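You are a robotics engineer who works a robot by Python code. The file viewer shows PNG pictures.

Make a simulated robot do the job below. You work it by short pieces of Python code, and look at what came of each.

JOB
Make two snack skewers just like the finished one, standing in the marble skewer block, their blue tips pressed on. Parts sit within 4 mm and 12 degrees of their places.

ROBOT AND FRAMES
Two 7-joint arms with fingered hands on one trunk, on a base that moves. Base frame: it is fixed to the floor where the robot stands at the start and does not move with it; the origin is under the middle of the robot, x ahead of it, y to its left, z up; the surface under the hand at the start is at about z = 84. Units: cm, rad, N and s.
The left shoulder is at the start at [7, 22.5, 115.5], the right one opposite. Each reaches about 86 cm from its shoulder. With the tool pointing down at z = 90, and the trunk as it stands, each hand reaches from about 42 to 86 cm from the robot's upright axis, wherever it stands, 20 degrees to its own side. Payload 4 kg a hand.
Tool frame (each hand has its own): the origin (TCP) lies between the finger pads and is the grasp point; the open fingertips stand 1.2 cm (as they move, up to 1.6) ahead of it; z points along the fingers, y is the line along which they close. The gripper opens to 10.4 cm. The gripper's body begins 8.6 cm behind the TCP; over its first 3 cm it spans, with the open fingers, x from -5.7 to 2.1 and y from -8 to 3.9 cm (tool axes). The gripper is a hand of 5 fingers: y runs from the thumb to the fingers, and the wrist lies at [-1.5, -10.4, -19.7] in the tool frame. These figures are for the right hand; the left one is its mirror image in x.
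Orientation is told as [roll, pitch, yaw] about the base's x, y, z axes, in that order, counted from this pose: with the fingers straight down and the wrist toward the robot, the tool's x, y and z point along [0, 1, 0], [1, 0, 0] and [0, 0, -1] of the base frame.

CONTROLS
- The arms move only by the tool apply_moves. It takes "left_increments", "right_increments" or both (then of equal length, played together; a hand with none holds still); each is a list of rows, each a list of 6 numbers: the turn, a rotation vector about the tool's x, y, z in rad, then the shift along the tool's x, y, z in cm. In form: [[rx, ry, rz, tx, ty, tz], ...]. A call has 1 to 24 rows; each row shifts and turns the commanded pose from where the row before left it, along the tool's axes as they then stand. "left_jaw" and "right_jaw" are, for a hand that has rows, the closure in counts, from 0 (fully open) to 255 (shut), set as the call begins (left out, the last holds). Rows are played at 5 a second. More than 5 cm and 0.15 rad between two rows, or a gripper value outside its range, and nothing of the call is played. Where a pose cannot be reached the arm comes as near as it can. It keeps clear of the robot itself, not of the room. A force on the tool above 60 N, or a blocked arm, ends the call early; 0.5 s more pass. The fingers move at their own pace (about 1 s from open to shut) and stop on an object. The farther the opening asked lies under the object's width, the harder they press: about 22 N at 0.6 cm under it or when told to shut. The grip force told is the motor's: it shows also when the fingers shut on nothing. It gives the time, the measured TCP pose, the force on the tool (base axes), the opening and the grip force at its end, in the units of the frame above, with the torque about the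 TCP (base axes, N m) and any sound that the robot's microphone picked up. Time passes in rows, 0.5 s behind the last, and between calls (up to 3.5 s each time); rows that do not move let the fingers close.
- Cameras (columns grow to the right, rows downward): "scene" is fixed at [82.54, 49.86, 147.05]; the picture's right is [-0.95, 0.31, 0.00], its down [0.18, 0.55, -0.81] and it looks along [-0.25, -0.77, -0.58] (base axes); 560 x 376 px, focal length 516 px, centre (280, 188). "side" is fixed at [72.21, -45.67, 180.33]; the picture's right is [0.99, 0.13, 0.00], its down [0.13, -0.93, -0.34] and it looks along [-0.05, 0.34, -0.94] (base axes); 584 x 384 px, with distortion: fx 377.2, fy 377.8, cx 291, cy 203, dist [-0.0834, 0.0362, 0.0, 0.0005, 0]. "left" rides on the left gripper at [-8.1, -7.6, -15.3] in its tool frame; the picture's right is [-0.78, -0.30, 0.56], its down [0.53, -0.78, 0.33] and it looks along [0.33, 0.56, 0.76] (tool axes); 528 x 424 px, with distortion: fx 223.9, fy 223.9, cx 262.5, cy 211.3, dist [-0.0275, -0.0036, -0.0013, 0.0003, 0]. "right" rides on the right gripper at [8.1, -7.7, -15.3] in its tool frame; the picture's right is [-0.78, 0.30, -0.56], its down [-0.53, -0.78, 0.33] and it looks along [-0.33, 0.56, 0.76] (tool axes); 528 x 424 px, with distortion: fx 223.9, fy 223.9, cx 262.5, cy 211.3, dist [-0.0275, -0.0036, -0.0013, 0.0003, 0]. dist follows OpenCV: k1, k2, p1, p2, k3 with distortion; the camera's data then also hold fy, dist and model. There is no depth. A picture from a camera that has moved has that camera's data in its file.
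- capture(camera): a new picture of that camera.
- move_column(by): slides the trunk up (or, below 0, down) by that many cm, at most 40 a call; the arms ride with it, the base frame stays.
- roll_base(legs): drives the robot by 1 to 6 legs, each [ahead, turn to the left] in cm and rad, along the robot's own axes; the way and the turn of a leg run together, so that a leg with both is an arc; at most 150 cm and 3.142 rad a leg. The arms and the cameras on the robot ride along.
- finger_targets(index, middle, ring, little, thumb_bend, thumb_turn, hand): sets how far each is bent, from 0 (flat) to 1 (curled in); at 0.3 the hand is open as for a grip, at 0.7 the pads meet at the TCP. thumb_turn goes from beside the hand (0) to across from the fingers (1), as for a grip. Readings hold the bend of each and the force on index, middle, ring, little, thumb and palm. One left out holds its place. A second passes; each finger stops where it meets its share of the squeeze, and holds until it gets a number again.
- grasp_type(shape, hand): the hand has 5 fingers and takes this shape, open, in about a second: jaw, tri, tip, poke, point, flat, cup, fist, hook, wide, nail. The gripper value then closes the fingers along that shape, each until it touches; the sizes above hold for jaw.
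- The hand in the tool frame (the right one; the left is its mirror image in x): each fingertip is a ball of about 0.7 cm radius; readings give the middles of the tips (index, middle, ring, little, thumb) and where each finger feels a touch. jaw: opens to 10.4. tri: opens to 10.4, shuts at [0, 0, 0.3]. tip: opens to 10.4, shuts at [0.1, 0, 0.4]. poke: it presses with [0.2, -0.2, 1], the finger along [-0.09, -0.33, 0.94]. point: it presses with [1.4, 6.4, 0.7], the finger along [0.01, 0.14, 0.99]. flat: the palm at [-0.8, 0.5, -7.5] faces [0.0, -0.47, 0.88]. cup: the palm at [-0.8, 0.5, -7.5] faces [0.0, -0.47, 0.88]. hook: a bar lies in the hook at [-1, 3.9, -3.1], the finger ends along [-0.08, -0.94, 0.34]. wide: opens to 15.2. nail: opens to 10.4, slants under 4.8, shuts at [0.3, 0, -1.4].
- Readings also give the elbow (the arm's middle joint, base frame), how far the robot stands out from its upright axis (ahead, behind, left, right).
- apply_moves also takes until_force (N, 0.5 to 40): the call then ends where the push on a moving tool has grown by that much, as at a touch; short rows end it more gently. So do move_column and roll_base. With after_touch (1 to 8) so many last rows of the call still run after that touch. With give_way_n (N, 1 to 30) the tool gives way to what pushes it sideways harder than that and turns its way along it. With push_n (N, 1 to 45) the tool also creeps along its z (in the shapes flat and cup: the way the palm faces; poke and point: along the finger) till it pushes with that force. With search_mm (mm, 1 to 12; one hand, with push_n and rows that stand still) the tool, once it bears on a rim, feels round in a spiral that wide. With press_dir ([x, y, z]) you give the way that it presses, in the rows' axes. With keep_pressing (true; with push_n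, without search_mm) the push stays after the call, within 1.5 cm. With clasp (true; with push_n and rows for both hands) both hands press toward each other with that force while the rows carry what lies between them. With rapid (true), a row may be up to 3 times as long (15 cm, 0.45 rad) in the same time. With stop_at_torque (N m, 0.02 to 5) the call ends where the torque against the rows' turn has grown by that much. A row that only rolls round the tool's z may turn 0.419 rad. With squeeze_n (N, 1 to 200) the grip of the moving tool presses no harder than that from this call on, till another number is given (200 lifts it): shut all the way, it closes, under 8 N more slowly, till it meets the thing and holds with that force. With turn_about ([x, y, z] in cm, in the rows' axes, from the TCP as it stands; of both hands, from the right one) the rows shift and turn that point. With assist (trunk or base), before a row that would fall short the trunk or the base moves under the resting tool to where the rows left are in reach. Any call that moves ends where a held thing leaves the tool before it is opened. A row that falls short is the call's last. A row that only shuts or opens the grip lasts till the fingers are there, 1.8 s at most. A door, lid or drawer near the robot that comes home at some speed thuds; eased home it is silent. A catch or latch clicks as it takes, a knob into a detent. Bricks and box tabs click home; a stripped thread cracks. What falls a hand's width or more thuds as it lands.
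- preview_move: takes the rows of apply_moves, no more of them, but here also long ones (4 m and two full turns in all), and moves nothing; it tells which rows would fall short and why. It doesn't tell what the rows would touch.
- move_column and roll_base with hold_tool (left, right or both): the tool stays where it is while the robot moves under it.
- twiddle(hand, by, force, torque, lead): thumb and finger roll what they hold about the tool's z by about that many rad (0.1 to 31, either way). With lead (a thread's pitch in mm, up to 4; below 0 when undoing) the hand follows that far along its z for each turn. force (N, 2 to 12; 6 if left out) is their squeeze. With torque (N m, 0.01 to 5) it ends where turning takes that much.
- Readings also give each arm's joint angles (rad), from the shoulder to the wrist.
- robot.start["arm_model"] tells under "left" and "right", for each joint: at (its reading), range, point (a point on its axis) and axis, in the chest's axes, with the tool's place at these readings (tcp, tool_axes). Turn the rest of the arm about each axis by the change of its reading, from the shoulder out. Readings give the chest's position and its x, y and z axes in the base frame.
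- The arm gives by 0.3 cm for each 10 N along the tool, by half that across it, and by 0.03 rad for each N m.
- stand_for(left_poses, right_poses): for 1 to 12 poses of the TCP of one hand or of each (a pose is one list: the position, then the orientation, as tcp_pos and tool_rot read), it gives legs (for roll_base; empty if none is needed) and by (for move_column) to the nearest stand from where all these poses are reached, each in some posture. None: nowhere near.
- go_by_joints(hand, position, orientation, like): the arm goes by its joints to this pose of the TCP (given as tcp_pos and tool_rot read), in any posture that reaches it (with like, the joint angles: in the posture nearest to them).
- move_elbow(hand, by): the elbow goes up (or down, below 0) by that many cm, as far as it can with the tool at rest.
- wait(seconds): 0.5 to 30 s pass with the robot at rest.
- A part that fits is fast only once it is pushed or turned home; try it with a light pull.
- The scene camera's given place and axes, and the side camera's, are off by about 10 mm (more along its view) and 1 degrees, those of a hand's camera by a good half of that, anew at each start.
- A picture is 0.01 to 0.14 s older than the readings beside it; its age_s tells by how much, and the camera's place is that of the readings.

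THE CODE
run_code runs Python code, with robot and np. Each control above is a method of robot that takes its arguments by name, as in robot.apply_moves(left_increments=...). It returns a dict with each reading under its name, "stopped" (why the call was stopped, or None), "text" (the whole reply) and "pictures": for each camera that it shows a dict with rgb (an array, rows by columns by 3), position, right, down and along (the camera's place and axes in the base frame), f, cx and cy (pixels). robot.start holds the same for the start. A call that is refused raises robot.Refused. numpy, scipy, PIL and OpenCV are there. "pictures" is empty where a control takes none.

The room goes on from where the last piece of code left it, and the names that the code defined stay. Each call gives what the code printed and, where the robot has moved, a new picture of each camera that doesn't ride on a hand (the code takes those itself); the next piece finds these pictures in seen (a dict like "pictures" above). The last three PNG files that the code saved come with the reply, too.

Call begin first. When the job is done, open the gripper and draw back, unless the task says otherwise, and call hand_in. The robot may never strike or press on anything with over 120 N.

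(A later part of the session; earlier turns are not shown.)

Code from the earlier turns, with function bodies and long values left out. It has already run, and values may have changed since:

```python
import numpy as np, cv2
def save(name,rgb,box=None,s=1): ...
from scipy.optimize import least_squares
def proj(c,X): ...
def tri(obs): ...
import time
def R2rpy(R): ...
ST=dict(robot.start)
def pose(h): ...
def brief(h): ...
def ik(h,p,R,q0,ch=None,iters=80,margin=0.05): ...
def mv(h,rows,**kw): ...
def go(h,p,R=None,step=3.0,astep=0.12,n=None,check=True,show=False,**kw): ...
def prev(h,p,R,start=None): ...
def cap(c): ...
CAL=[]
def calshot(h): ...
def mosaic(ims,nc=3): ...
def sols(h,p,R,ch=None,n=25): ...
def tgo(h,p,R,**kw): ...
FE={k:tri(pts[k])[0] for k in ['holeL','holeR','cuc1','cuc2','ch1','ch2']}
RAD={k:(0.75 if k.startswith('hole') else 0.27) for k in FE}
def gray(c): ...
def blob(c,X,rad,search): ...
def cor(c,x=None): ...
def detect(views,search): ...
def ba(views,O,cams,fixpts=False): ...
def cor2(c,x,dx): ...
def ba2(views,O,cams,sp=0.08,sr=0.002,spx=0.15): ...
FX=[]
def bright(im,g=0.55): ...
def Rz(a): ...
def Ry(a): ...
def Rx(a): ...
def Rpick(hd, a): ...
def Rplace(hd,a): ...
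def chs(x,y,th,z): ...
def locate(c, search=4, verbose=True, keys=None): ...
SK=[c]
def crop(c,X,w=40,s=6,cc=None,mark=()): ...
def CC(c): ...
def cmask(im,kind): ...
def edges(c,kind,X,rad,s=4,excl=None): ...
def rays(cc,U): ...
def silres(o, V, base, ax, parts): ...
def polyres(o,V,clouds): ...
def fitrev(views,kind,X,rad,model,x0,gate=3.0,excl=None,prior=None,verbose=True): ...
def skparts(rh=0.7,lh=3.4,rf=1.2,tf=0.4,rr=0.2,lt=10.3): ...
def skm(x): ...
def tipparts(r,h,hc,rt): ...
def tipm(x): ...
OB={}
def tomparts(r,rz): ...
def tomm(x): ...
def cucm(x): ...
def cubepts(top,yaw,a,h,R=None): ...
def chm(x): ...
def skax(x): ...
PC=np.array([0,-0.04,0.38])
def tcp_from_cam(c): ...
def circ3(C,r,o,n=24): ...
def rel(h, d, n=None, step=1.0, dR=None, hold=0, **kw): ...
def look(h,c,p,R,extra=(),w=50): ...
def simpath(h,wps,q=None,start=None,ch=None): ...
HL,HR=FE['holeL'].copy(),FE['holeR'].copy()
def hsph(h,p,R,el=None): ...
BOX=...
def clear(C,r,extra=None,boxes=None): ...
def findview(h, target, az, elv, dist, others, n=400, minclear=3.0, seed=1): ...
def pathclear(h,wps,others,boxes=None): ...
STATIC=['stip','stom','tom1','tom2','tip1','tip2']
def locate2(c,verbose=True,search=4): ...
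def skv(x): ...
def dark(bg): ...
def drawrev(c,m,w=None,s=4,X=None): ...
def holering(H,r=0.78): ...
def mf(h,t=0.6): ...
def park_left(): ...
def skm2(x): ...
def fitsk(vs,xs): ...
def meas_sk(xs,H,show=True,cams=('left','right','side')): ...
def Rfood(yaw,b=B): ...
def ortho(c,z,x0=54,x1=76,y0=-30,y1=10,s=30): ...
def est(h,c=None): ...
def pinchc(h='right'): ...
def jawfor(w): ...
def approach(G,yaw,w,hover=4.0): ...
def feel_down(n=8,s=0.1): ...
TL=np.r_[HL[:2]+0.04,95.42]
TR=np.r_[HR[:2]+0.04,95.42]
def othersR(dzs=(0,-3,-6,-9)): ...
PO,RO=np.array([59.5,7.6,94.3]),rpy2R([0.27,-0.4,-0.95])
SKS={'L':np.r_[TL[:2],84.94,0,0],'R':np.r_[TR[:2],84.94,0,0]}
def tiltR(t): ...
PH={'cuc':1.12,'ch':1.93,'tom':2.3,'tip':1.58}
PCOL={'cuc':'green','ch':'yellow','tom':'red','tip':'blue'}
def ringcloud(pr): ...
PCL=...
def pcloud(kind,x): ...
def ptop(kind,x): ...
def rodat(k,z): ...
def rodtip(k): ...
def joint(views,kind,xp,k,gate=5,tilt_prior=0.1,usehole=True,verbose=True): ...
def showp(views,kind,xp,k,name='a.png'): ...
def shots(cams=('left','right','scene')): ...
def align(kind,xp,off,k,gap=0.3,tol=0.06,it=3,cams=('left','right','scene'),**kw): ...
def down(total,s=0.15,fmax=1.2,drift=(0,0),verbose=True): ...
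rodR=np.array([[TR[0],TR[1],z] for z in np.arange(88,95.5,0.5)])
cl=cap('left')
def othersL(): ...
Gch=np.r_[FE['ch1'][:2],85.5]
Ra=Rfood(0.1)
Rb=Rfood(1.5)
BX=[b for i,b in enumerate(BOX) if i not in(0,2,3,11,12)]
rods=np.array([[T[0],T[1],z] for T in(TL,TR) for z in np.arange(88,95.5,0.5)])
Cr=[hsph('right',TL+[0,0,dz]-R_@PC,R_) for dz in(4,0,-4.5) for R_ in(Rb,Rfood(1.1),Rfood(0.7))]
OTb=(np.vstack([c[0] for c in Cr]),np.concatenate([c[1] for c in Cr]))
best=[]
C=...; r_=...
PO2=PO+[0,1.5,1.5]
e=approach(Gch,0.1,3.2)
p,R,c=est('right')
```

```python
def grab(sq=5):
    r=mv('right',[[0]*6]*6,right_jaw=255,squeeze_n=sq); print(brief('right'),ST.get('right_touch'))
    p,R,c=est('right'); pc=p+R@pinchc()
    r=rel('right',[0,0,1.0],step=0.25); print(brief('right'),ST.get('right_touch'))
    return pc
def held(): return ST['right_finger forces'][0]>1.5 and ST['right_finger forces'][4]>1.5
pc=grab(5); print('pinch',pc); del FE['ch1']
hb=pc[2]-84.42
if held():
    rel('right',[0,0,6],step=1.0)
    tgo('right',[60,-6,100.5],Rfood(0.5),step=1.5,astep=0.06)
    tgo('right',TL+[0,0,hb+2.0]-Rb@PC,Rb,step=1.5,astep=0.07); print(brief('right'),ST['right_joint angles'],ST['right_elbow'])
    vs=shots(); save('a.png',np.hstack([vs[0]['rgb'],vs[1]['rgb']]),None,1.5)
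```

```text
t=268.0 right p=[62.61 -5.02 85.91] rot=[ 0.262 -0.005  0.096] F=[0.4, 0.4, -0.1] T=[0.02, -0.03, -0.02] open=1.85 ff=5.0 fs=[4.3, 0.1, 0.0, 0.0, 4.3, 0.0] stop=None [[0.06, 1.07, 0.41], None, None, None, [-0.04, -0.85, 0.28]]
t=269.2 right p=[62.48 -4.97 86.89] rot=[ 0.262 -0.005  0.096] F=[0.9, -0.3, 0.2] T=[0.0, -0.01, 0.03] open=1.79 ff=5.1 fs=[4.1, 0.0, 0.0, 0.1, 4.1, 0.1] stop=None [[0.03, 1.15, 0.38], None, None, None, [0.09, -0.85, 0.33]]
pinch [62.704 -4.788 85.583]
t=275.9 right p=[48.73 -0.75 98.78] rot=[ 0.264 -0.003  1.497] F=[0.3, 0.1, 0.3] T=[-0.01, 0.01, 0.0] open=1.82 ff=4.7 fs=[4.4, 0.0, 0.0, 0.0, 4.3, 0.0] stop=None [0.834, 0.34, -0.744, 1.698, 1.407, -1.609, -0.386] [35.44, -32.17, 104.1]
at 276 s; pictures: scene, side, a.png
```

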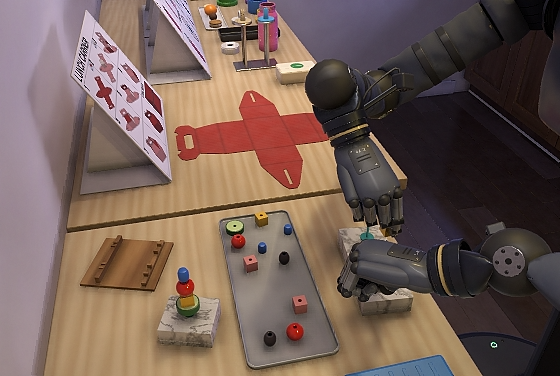

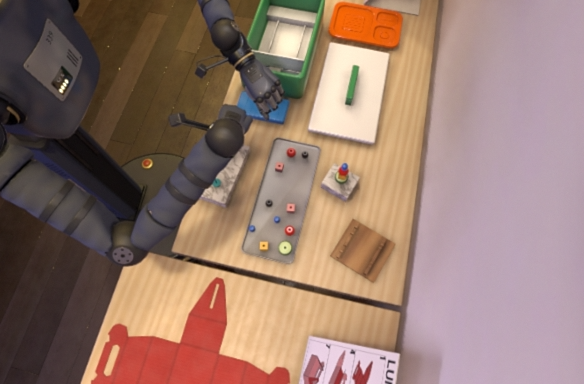

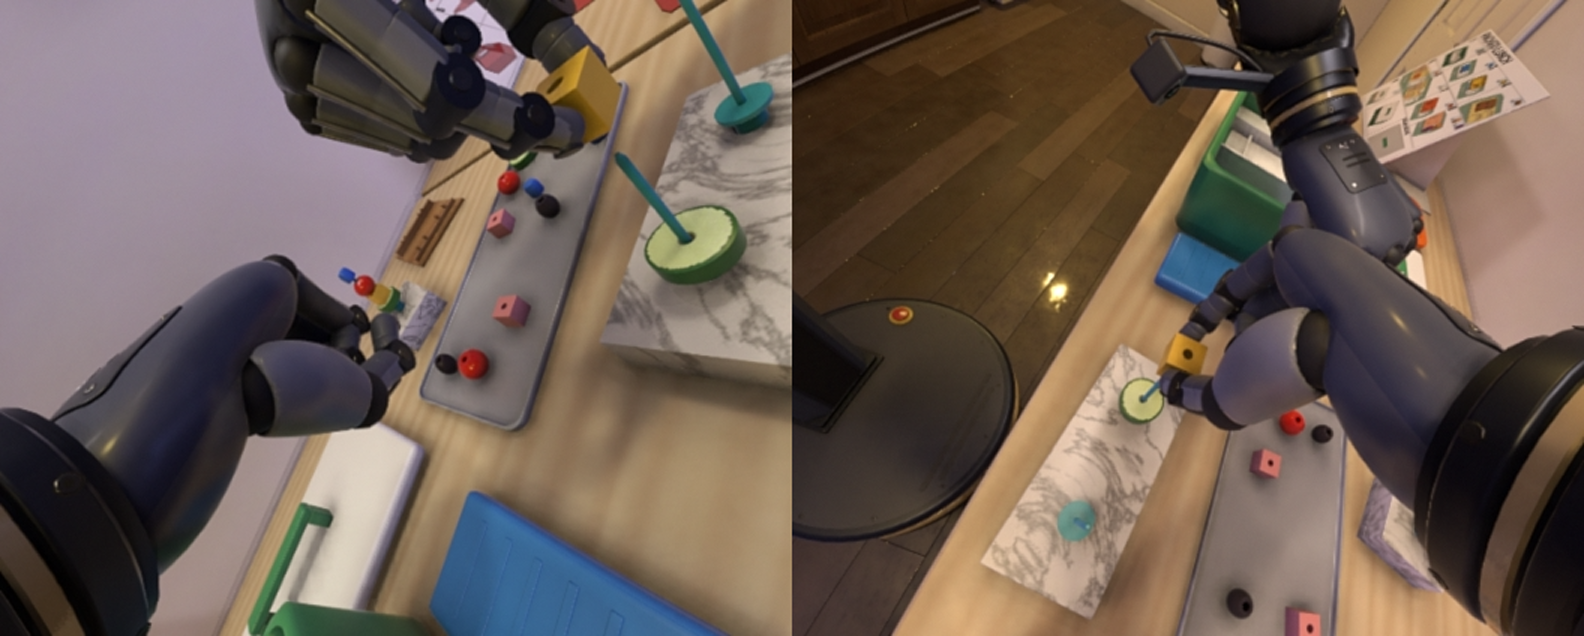

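```python
import inspect
RODP={'L':(np.r_[48.70,-0.74,84.94,0,0],np.array([.05,.05,.03,.02,.02])),'R':(np.r_[47.03,-9.60,84.94,0,0],np.array([.05,.05,.03,.01,.01]))}
def joint(views,kind,xp,k,gate=5,tilt_prior=0.1,usehole=True,verbose=True,tight=False):
    xp=np.array(xp,float); xp0=xp.copy(); nv=len(views); D=[]
    for c in views:
        if c['cam'] in('left','right'): locate2(c,False)
        else: c['dx']=np.zeros(6)
        cc=CC(c); d=dict(c=c,dx0=c['dx'].copy())
        d['sk']={kk:edges(c,'teal',rodat(kk,91.5),5.0) for kk in 'LR'}
        d['p']=edges(c,PCOL[kind],(xp[:3]+ptop(kind,xp))/2,2.2)
        d['marks']=[]
        if c['cam'] in('left','right'):
            for kk,X in FE.items():
                v=X-cc['position']
                if -v[2]/np.linalg.norm(v)<0.33: continue
                u=blob(cc,X,RAD[kk],2)
                if u is not None and np.linalg.norm(proj(cc,X)[0]-u)<1: d['marks'].append((X,u))
        D.append(d)
    x=np.concatenate([d['dx0'] for d in D]+[SKS['L'],SKS['R'],xp])
    pri={kk:((SKS[kk].copy(),np.array([.02,.02,.02,.003,.003])) if tight else RODP[kk]) for kk in 'LR'}
    def un(x): return x[:6*nv].reshape(nv,6),{'L':x[6*nv:6*nv+5],'R':x[6*nv+5:6*nv+10]},x[6*nv+10:]
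    for g in [gate,max(2,gate/2),1.2]:
        DX,sk,xp=un(x); items=[]
        for i,d in enumerate(D):
            cc=cor2(d['c'],None,DX[i]); f_=d['c']['f']
            for kk in 'LR':
                U=d['sk'][kk]
                if len(U):
                    s=np.abs(silres(*rays(cc,U),*skv(sk[kk]))*f_)<min(g,2.5)
                    if s.sum()>8: items.append((i,kk,U[s][::max(1,s.sum()//60)]))
            U=d['p']
            if len(U):
                s=np.abs(polyres(*rays(cc,U),[pcloud(kind,xp)])*f_)<g
                if s.sum()>8: items.append((i,'p',U[s][::max(1,s.sum()//60)]))
            d['hole']=None
            if usehole and kind!='tip':
                v=ptop(kind,xp)-cc['position']
                if -v[2]/np.linalg.norm(v)>0.45:
                    u=blob(cc,ptop(kind,xp),0.27,int(g)+1)
                    if u is not None and np.linalg.norm(u-proj(cc,ptop(kind,xp))[0])<g+1: d['hole']=u
        cache={}
        def memo(key,fn):
            if key not in cache: cache[key]=fn()
            return cache[key]
        def f(x):
            DX,sk,xp=un(x); cs_=[memo(('c',i,DX[i].tobytes()),lambda:cor2(d['c'],None,DX[i])) for i,d in enumerate(D)]; r=[]
            for j,(i,kk,U) in enumerate(items):
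                def one():
                    o,V=memo(('r',j,DX[i].tobytes()),lambda:rays(cs_[i],U)); e=polyres(o,V,[pcloud(kind,xp)]) if kk=='p' else silres(o,V,*skv(sk[kk]))
                    e=e*D[i]['c']['f']; return np.sign(e)*np.sqrt(np.log1p((e/0.4)**2))*0.4/(0.15*np.sqrt(len(U)/5))
                r.append(memo((j,DX[i].tobytes(),(xp if kk=='p' else sk[kk]).tobytes()),one))
            for i,d in enumerate(D):
                hand=d['c']['cam'] in('left','right')
                r.append((DX[i]-d['dx0']*0.7)/(np.array([.002]*3+[.08]*3) if hand else np.array([.0001]*3+[.03]*3)))
                if d['marks']: r.append(memo(('m',i,DX[i].tobytes()),lambda:((proj(cs_[i],[m[0] for m in d['marks']])-np.array([m[1] for m in d['marks']]))/0.15).ravel()))
                if d['hole'] is not None:
                    e=memo(('h',i,DX[i].tobytes(),xp.tobytes()),lambda:(proj(cs_[i],ptop(kind,xp))[0]-d['hole'])/0.15); r.append(2*np.sign(e)*np.sqrt(np.log1p((e/2)**2)))
            for kk in 'LR': r.append((sk[kk]-pri[kk][0])/pri[kk][1])
            r.append((xp-xp0)/np.array([1,1,1,tilt_prior,tilt_prior,0.3]))
            return np.concatenate(r)
        sc_=np.concatenate([[.002]*3+[.1]*3]*nv+[[.1,.1,.1,.02,.02]]*2+[[.1]*6])
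        so=least_squares(f,x,x_scale=sc_,max_nfev=15); x=so.x
    DX,sk,xp=un(x)
    for c,dx in zip(views,DX): c['dx']=dx.copy()
    SKS.update({kk:v.copy() for kk,v in sk.items()})
    tip=rodtip(k); off=np.r_[(xp[:3]-rodat(k,min(tip[2],xp[2])))[:2],xp[2]-tip[2]]
    if verbose: print('offset',off,'tilt',xp[3:5],'yaw',round(xp[5],2),'| rodtip',tip,'|',[(D[i]['c']['cam'][:2]+kk,len(U)) for i,kk,U in items],'holes',[None if d['hole'] is None else np.round(proj(CC(d['c']),ptop(kind,xp))[0]-d['hole'],2).tolist() for d in D])
    return xp.copy(),off
SKS['L']=RODP['L'][0].copy()
p,R=pose('right'); t0=time.time()
xp,off=joint(vs,'ch',np.r_[p+R@pinchc()-[0,0,hb],0,0,1.5],'L',gate=7); showp(vs,'ch',xp,'L','b.png'); print(time.time()-t0)
xp,off=align('ch',xp,off,'L',tight=True,it=2,tol=0.08)
```

```text
offset [0.038 0.066 1.861] tilt [ 0.015 -0.013] yaw 1.5 | rodtip [48.709 -0.68  95.419] | [('leL', 64), ('leR', 67), ('lep', 62), ('riL', 19), ('riR', 74), ('rip', 68), ('scR', 34), ('scp', 14)] holes [None, [0.08, -0.11], None]
10.76545524597168
offset [0.024 0.065 0.409] tilt [ 0.013 -0.014] yaw 1.51 | rodtip [48.736 -0.701 95.414] | [('leL', 109), ('leR', 68), ('lep', 110), ('riL', 10), ('riR', 79), ('rip', 70), ('scR', 24)] holes [None, [0.12, -0.1], None]
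t=276.9 right p=[48.84 -0.72 97.26] rot=[ 0.264 -0.003  1.495] F=[-0.3, 0.4, -0.6] T=[0.0, -0.01, 0.02] open=1.82 ff=5.2 fs=[4.5, 0.0, 0.1, 0.0, 4.4, 0.0] stop=None
at 277 s; pictures: scene, side, b.png, a.png
```

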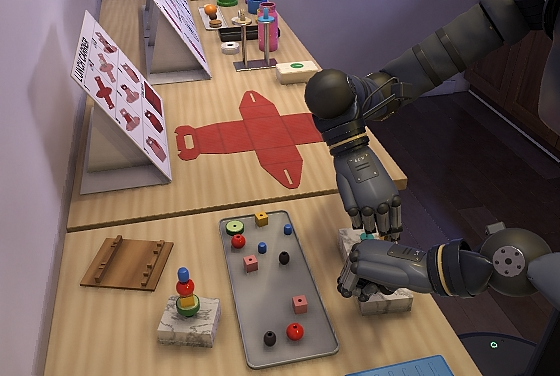

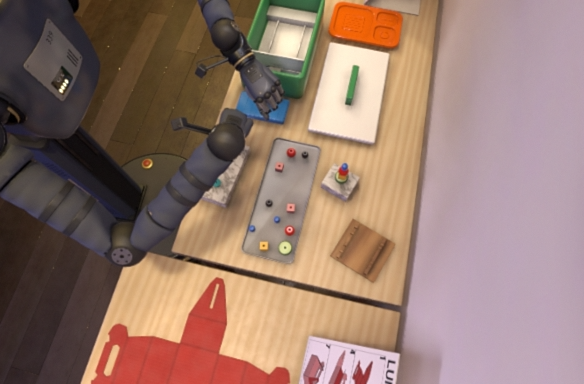

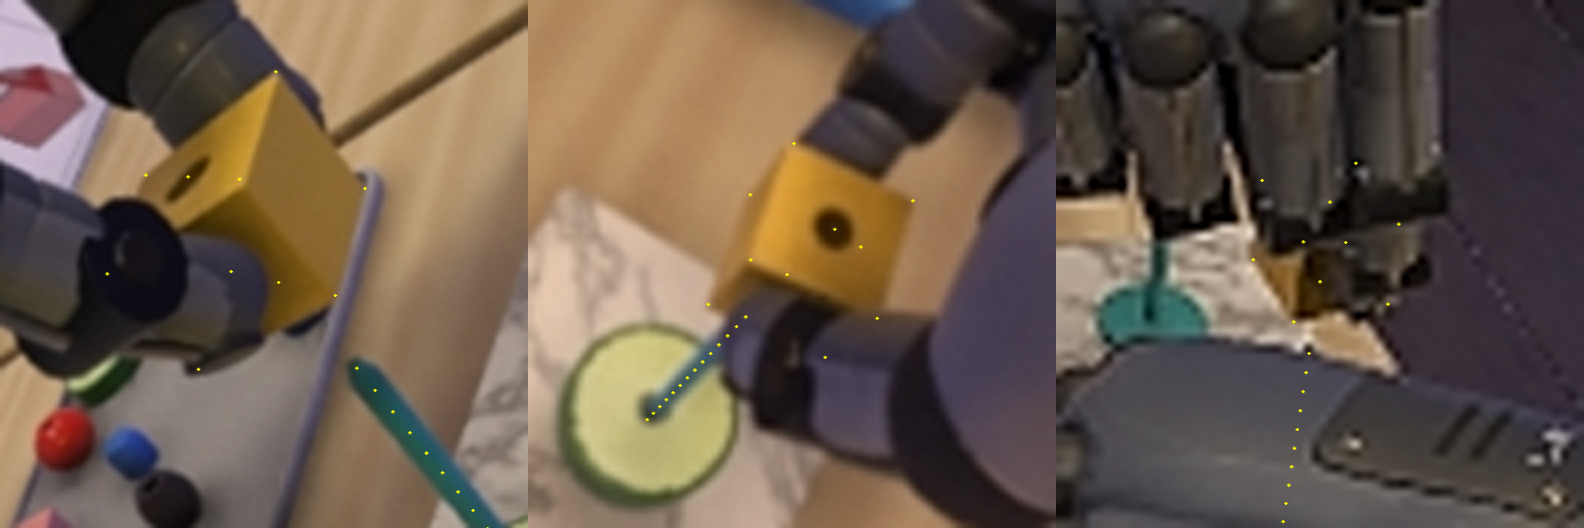

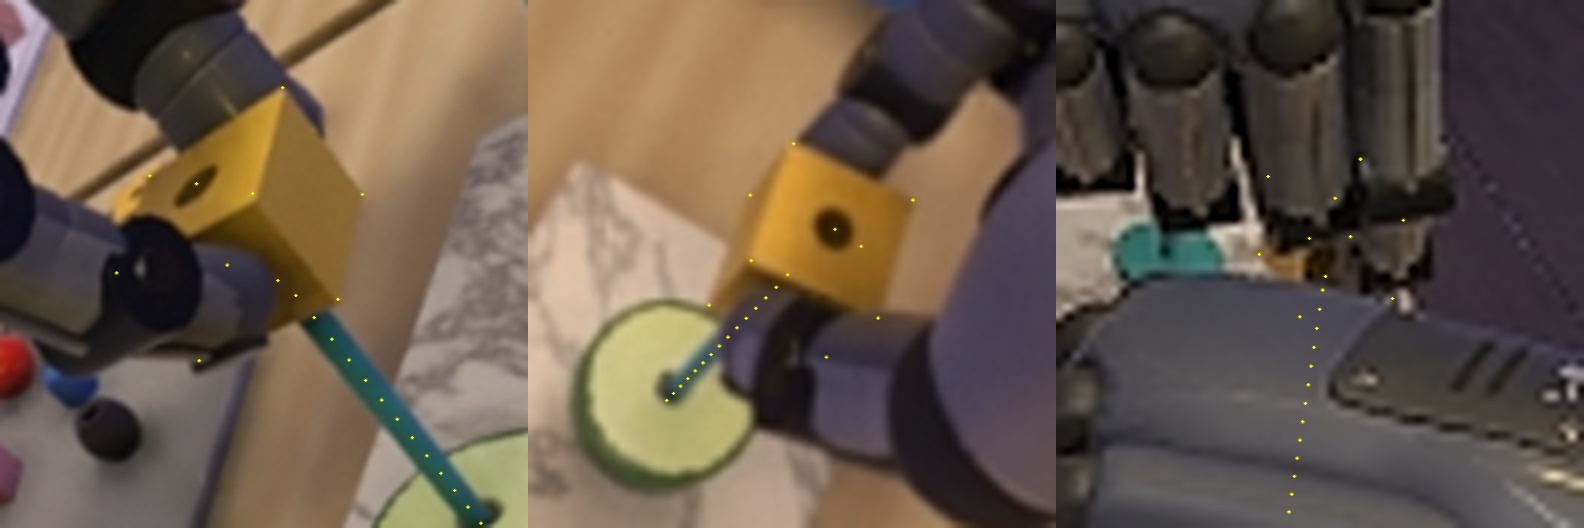

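```python
def thread(kind,xp,off,k,seat):
    xp=xp.copy(); z0=pose('right')[0][2]
    rel('right',[-off[0]*0.7,-off[1]*0.7,0],n=1)
    dz,hit=down(off[2]+0.6,0.2,0.8)
    if hit: print('HIT at entry'); xp[2]-=dz; return xp,False
    dz2,hit=down(1.5,0.5,1.2); dz+=dz2
    if hit: print('HIT in hole'); xp[2]-=dz; return xp,False
    rest=xp[2]-dz-seat-0.3
    if rest>0:
        dz2,hit=down(rest,0.75,1.5); dz+=dz2
        if hit: print('HIT on way'); xp[2]-=dz; return xp,False
    dz2,hit=down(1.0,0.15,0.7); dz+=dz2
    xp[2]-=z0-pose('right')[0][2]; print('bottom now',xp[2],'contact',hit); return xp,hit
xp,ok=thread('ch',xp,off,'L',89.68)
vs=shots(); [locate2(v,False) for v in vs[:2]]; showp(vs,'ch',xp,'L')
```

```text
0.2 [48.82, -0.79, 97.18] [-0.08 -0.05  0.19] [4.4, 4.4] 1.82  []
0.4 [48.68, -0.71, 97.1] [-0.03  0.16 -0.12] [4.3, 4.4] 1.82  []
0.6 [48.77, -0.89, 96.81] [-0.21 -0.1  -0.09] [4.4, 4.4] 1.82  []
0.8 [48.73, -0.85, 96.59] [ 0.   -0.07 -0.21] [4.4, 4.4] 1.82  []
1.0 [48.68, -0.83, 96.32] [-0.04 -0.11 -0.04] [4.4, 4.5] 1.82  []
1.01 [48.68, -0.83, 96.32] [-0.22  0.15  0.02] [4.4, 4.4] 1.82  []
0.5 [48.81, -0.78, 95.91] [0.07 0.21 0.04] [4.4, 4.4] 1.82  []
1.0 [48.84, -0.8, 95.29] [ 0.33 -0.04 -0.06] [4.5, 4.4] 1.82  []
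1.5 [48.62, -0.81, 94.87] [0.03 0.3  0.29] [4.4, 4.4] 1.82  []
0.75 [48.75, -0.77, 94.02] [ 0.38 -0.15 -0.08] [4.4, 4.5] 1.82  []
1.5 [48.72, -0.72, 93.36] [ 0.2   0.1  -0.39] [4.5, 4.4] 1.82  []
2.25 [48.68, -0.9, 92.75] [ 0.09 -0.09  0.19] [4.5, 4.4] 1.82  []
3.0 [48.76, -0.75, 91.92] [-0.29  0.07 -0.23] [4.4, 4.4] 1.82  []
3.33 [48.55, -0.82, 91.47] [-0.12 -0.02 -0.14] [4.4, 4.3] 1.82  []
0.15 [48.62, -0.81, 91.47] [ 0.52 -0.11 -0.31] [4.4, 4.4] 1.82  []
0.3 [48.69, -0.78, 91.23] [-0.28 -0.02 -0.01] [4.4, 4.5] 1.82  []
0.45 [48.62, -0.79, 91.22] [ 0.05 -0.53  3.13] [4.8, 5.0] 1.84  []
bottom now 89.78347898444083 contact True
at 303 s; pictures: scene, side, a.png
```

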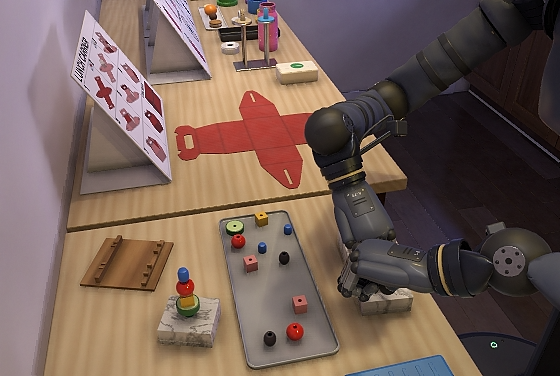

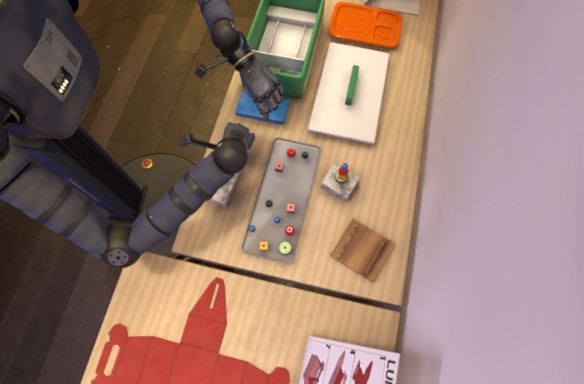

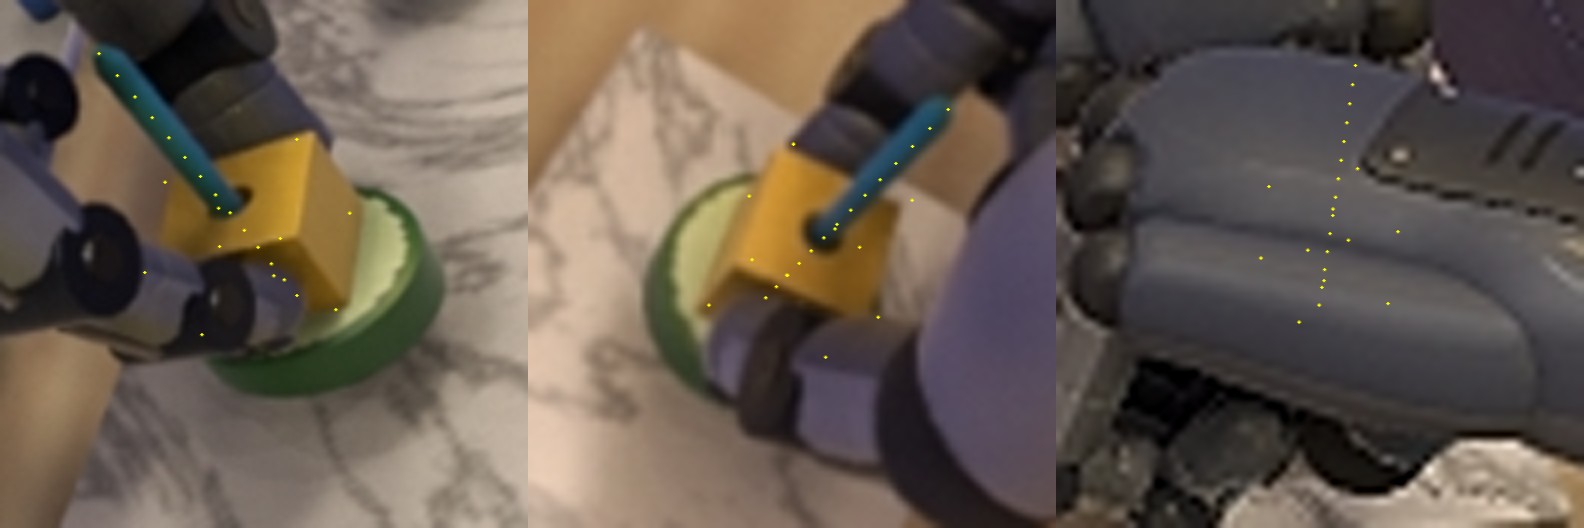

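```python
def release(w,up):
    rel('right',[0,0,0.08],n=1)
    r=mv('right',[[0]*6]*3,right_jaw=jawfor(w))
    r=rel('right',[0,0,up],step=1.2,until_force=4); print(brief('right'))
release(3.3,8.5)
cl=cap('left'); locate2(cl); save('b.png',crop(cl,HL+[0,0,4],100,4))
Gt=np.r_[OB['tom2'][:2],85.52]
tgo('right',[57,-8,101],Rfood(1.1))
e=approach(Gt,0.9,3.5)
rel('right',e,n=2,hold=1)
p,R,c=est('right'); print(Gt-(p+R@pinchc()),brief('right')); save('a.png',look('right',c,p,R,[Gt[None]]))
```

```text
t=309.3 right p=[48.86 -0.82 99.8 ] rot=[ 0.264 -0.003  1.495] F=[0.1, 0.4, 0.9] T=[0.04, 0.01, -0.02] open=3.34 ff=0.1 fs=[0.1, 0.0, 0.0, 0.0, 0.0, 0.0] stop=None
left 144 dx [1.388 0.36  0.382] [ 0.005 -0.048 -0.071] {'ham1': 0.03} ['stip', 'stom', 'tom1', 'tom2', 'tip1', 'tip2']
hover error [-0.01  -0.079 -4.173] 3.51 [0.901, 0.435, -0.569, 0.977, 1.304, -1.346, -0.674]
low error [ 0.084  0.026 -0.414] t=316.0 right p=[ 68.03 -19.11  86.3 ] rot=[0.256 0.002 0.898] F=[0.3, -0.6, 0.4] T=[0.0, 0.03, 0.03] open=3.51 ff=0.1 fs=[0.0, 0.0, 0.1, 0.0, 0.0, 0.1] stop=None
[-0.056 -0.12  -0.063] t=316.7 right p=[ 68.21 -18.85  85.88] rot=[0.256 0.    0.898] F=[-0.1, 0.3, -0.3] T=[-0.02, 0.03, 0.05] open=3.51 ff=0.1 fs=[0.0, 0.0, 0.1, 0.0, 0.0, 0.0] stop=None
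at 317 s; pictures: scene, side, b.png, a.png
```

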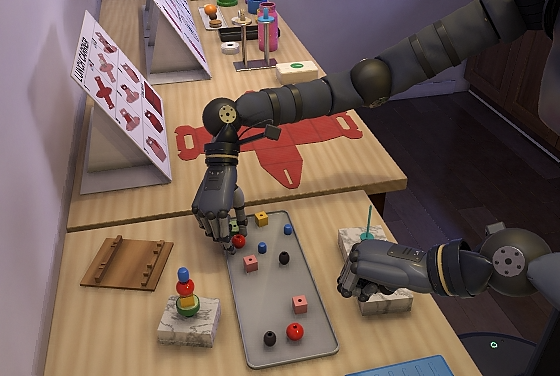

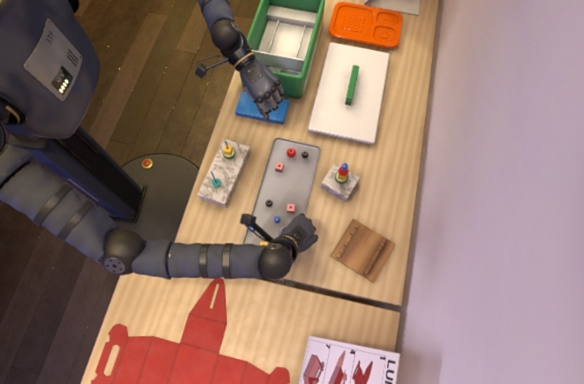

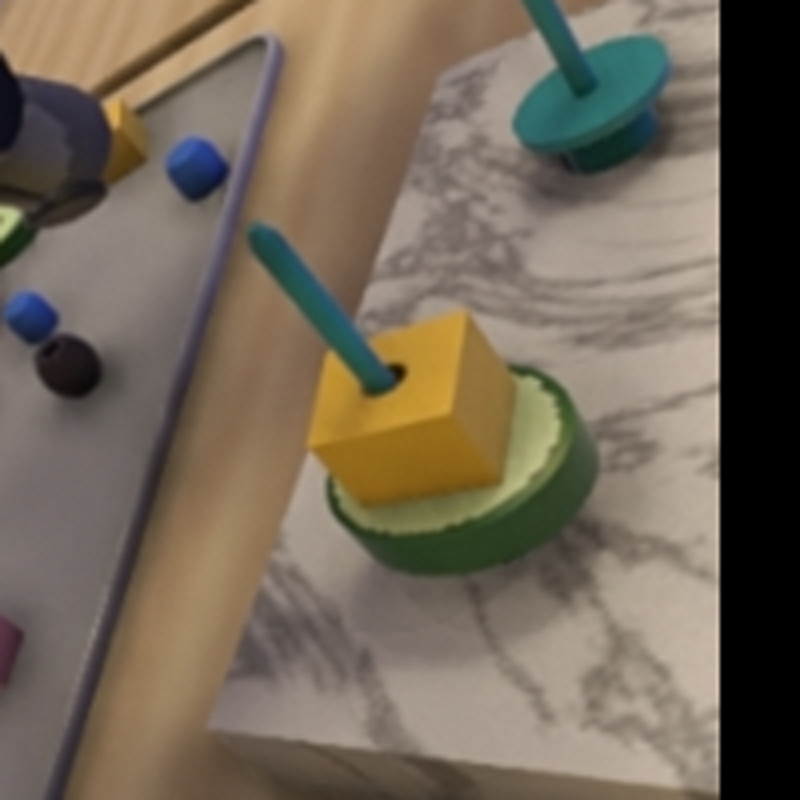

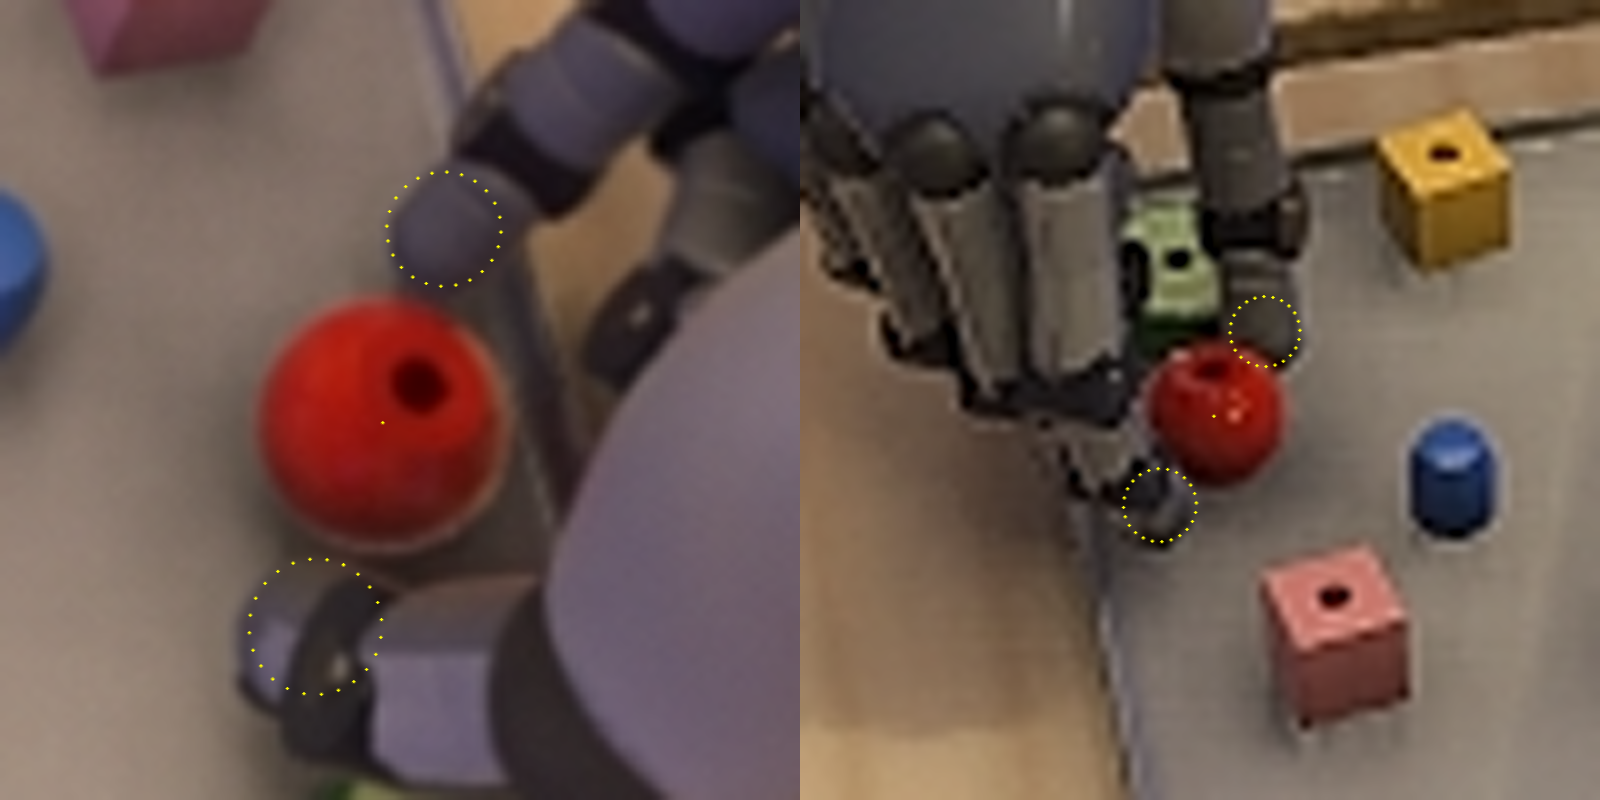

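```python
rel('right',[-0.05,-0.1,-0.05],n=1,hold=1)
STATIC.remove('tom2')
pc=grab(5); print('pinch',pc); hb=pc[2]-84.38
p,R,c=est('right'); save('a.png',look('right',c,p,R))
```

```text
t=319.3 right p=[ 68.2  -19.06  85.77] rot=[0.256 0.    0.898] F=[-0.1, -0.4, -0.2] T=[-0.02, -0.03, -0.02] open=2.24 ff=4.9 fs=[4.8, 0.0, 0.0, 0.0, 4.8, 0.1] stop=None [[0.09, 1.31, 0.29], None, None, None, [0.01, -1.31, 0.31]]
t=320.5 right p=[ 68.19 -19.21  86.95] rot=[0.256 0.    0.898] F=[-0.5, -0.7, 0.1] T=[0.02, 0.03, -0.02] open=2.24 ff=5.1 fs=[4.9, 0.0, 0.1, 0.1, 4.8, 0.0] stop=None [[0.13, 1.27, 0.42], None, None, None, [0.07, -1.21, 0.34]]
pinch [ 68.089 -19.019  85.542]
at 321 s; pictures: scene, side, a.png
```

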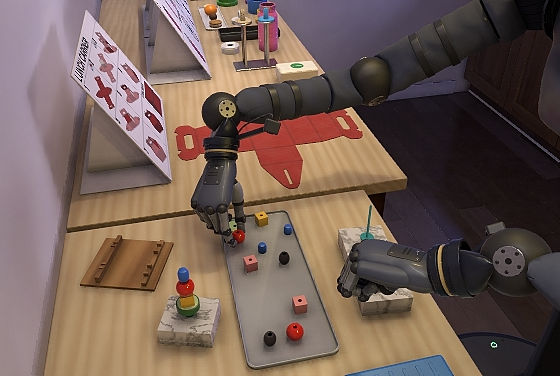

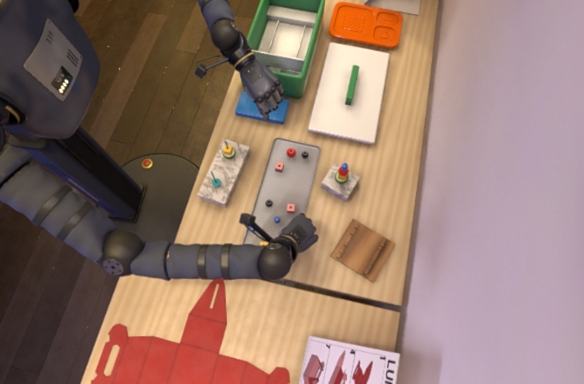

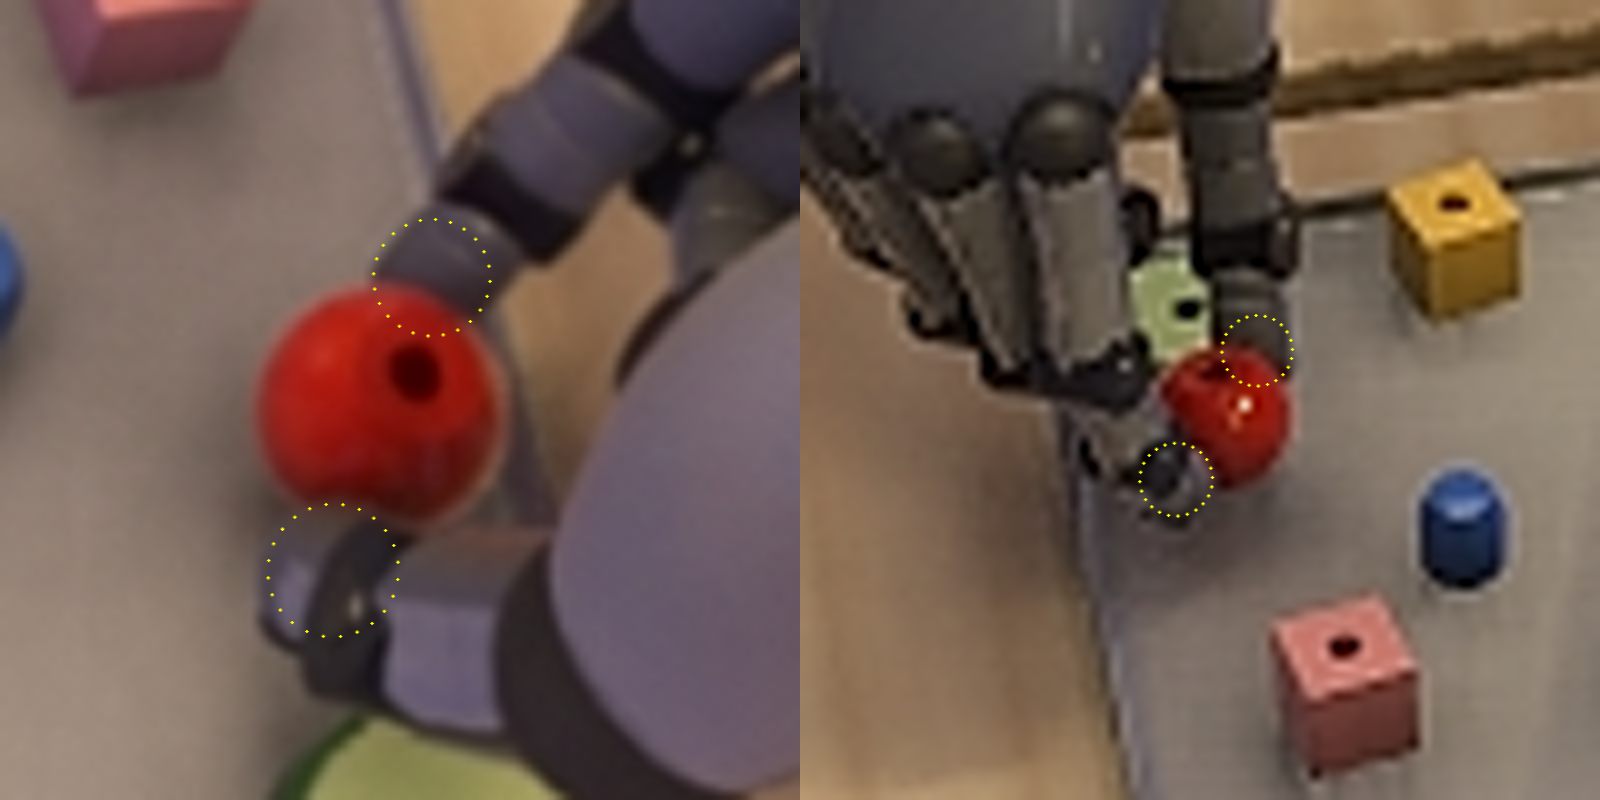

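```python
ob=[]
for c in CAL+SK[:2]:
    cc=CC(c); X=OB['tom1'][:3]+[0,0,1.15]; v=X-cc['position']
    if -v[2]/np.linalg.norm(v)<0.6: continue
    u=blob(cc,X,0.27,2)
    if u is not None: ob.append((cc,u))
X,e_=tri(ob); print('tomato top hole rel centre',X-OB['tom1'][:3],len(ob),np.abs(e_).max())
def carry(kind,k,hb,yaw,via,cyaw=0,gap=2.0):
    T=rodtip(k); R=Rfood(yaw)
    rel('right',[0,0,6],step=1.0)
    ya=R2rpy(pose('right')[1])[2]
    tgo('right',via,Rfood((ya+yaw)/2),step=1.5,astep=0.06)
    if not held(): print('LOST?',brief('right'))
    tgo('right',T+[0,0,hb+gap]-R@PC,R,step=1.5,astep=0.07); print(brief('right'),ST['right_joint angles'])
    vs=shots(); p,R=pose('right')
    xp,off=joint(vs,kind,np.r_[p+R@pinchc()-[0,0,hb],0,0,cyaw],k,gate=7); showp(vs,kind,xp,k,'b.png')
    return xp,off
xp,off=carry('tom','L',hb,0.7,[59,-10,100.5])
xp,off=align('tom',xp,off,'L',tight=True,it=2,tol=0.08)
```

```text
tomato top hole rel centre [0.01  0.032 1.06 ] 18 0.3
t=327.1 right p=[48.88 -0.46 98.84] rot=[ 0.27  -0.004  0.7  ] F=[-1.0, 0.5, -0.2] T=[-0.01, -0.03, -0.01] open=2.06 ff=4.8 fs=[4.5, 0.1, 0.0, 0.0, 4.6, 0.0] stop=None [0.668, 0.431, -0.724, 2.073, 0.89, -1.47, 0.459]
offset [0.04  0.342 1.917] tilt [-0.041 -0.059] yaw -0.09 | rodtip [48.703 -0.707 95.429] | [('leL', 93), ('leR', 67), ('lep', 75), ('riL', 10), ('riR', 91), ('rip', 72), ('scR', 44), ('scp', 34)] holes [None, [0.08, -0.06], [0.14, -0.59]]
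offset [ 0.185 -0.153  0.293] tilt [-0.054 -0.061] yaw -0.13 | rodtip [48.706 -0.705 95.423] | [('leL', 87), ('leR', 67), ('lep', 78), ('riL', 13), ('riR', 99), ('rip', 71), ('scR', 38), ('scp', 31)] holes [None, [0.09, -0.03], [0.27, -1.2]]
offset [-0.143  0.009  0.282] tilt [-0.035 -0.055] yaw -0.13 | rodtip [48.705 -0.709 95.423] | [('leL', 82), ('leR', 68), ('lep', 78), ('riR', 99), ('rip', 72), ('scR', 39), ('scp', 32)] holes [None, [0.1, -0.04], [0.32, -0.93]]
t=329.1 right p=[48.66 -0.92 97.2 ] rot=[ 0.272 -0.004  0.7  ] F=[0.1, -0.8, 0.1] T=[0.01, 0.02, 0.01] open=2.11 ff=5.2 fs=[5.1, 0.0, 0.0, 0.0, 5.0, 0.0] stop=None
at 329 s; pictures: scene, side, b.png, a.png
```

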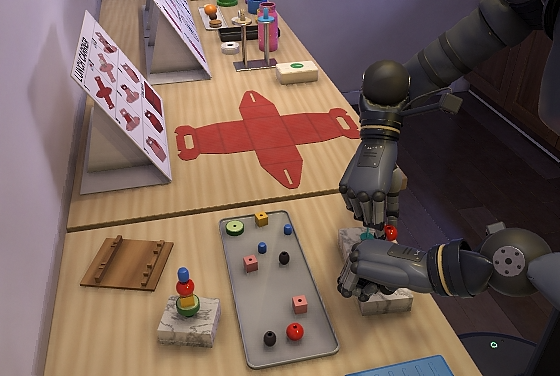

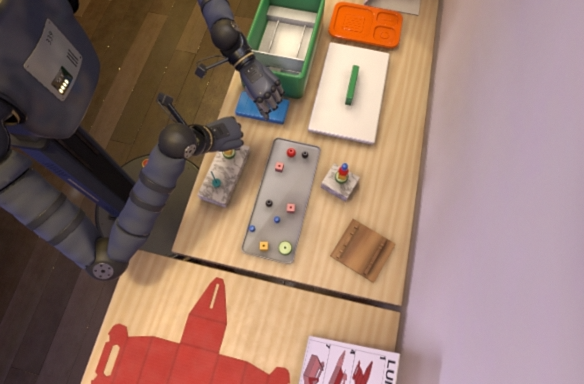

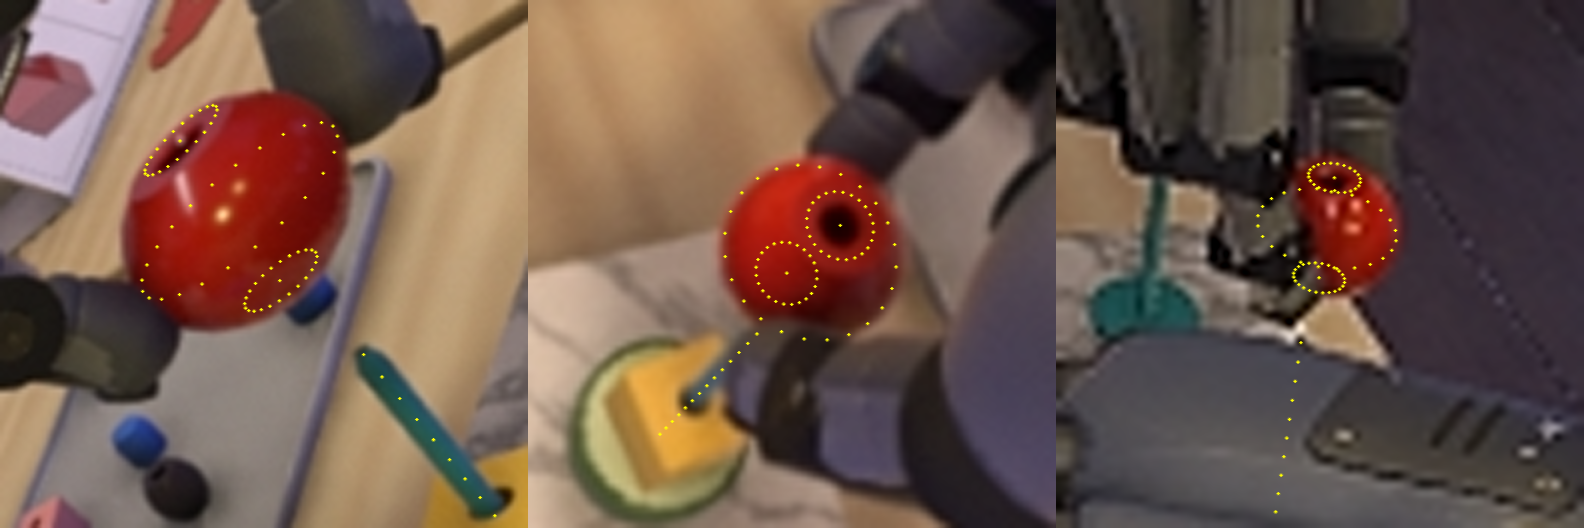

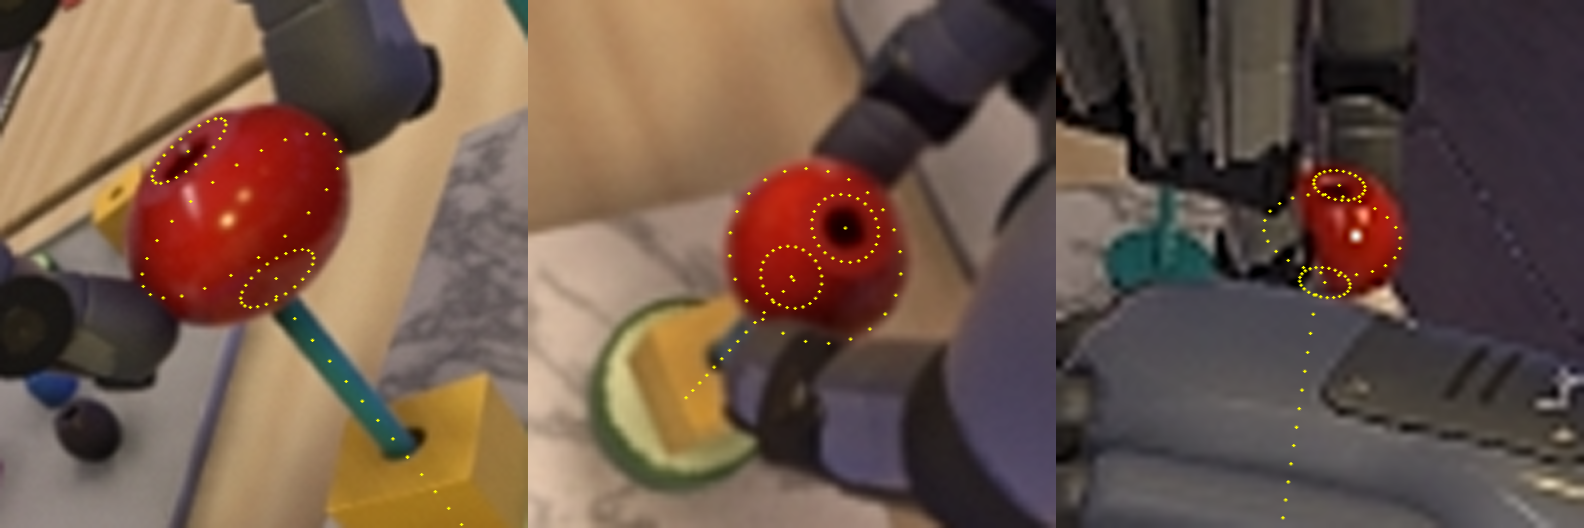

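```python
PH['tom']=2.16; a_=np.arcsin(1.08/1.27)
PCL['tom']=ringcloud([(1.08+1.27*np.sin(t),1.285*np.cos(t)) for t in np.linspace(-a_,a_,15)])
def align(kind,xp,off,k,gap=0.3,tol=0.06,it=3,cams=('left','right','scene'),**kw):
    for i in range(it):
        g=1.0 if abs(gap-off[2])>0.5 else 0.65
        d=np.r_[-off[:2]*g,gap-off[2]]
        rel('right',d,step=0.3,hold=2); xp=xp.copy(); xp[:3]+=d
        vs=shots(cams); xp,off=joint(vs,kind,xp,k,**kw)
        if np.linalg.norm(off[:2])<tol: break
    showp(vs,kind,xp,k); print(brief('right')); return xp,off
vs=shots(); xp,off=joint(vs,'tom',xp+[0,0,0.07,0,0,0],'L',tight=True)
xp,off=align('tom',xp,off,'L',tight=True,it=3,tol=0.08)
```

```text
offset [-0.177  0.01   0.334] tilt [-0.004 -0.044] yaw -0.11 | rodtip [48.707 -0.711 95.423] | [('leL', 81), ('leR', 67), ('lep', 80), ('riR', 99), ('rip', 74), ('scR', 39), ('scp', 32)] holes [None, [0.05, -0.06], [0.14, -0.27]]
offset [-0.024  0.059  0.327] tilt [-0.013 -0.043] yaw -0.1 | rodtip [48.709 -0.713 95.423] | [('leL', 81), ('leR', 67), ('lep', 80), ('riR', 101), ('rip', 72), ('scR', 38), ('scp', 30)] holes [None, [0.07, -0.02], [0.2, -0.04]]
t=329.8 right p=[48.96 -0.85 97.13] rot=[ 0.272 -0.004  0.7  ] F=[0.5, 0.7, 0.3] T=[0.02, -0.04, 0.03] open=2.17 ff=4.7 fs=[4.7, 0.1, 0.0, 0.0, 4.6, 0.0] stop=None
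at 330 s; pictures: scene, side, a.png
```

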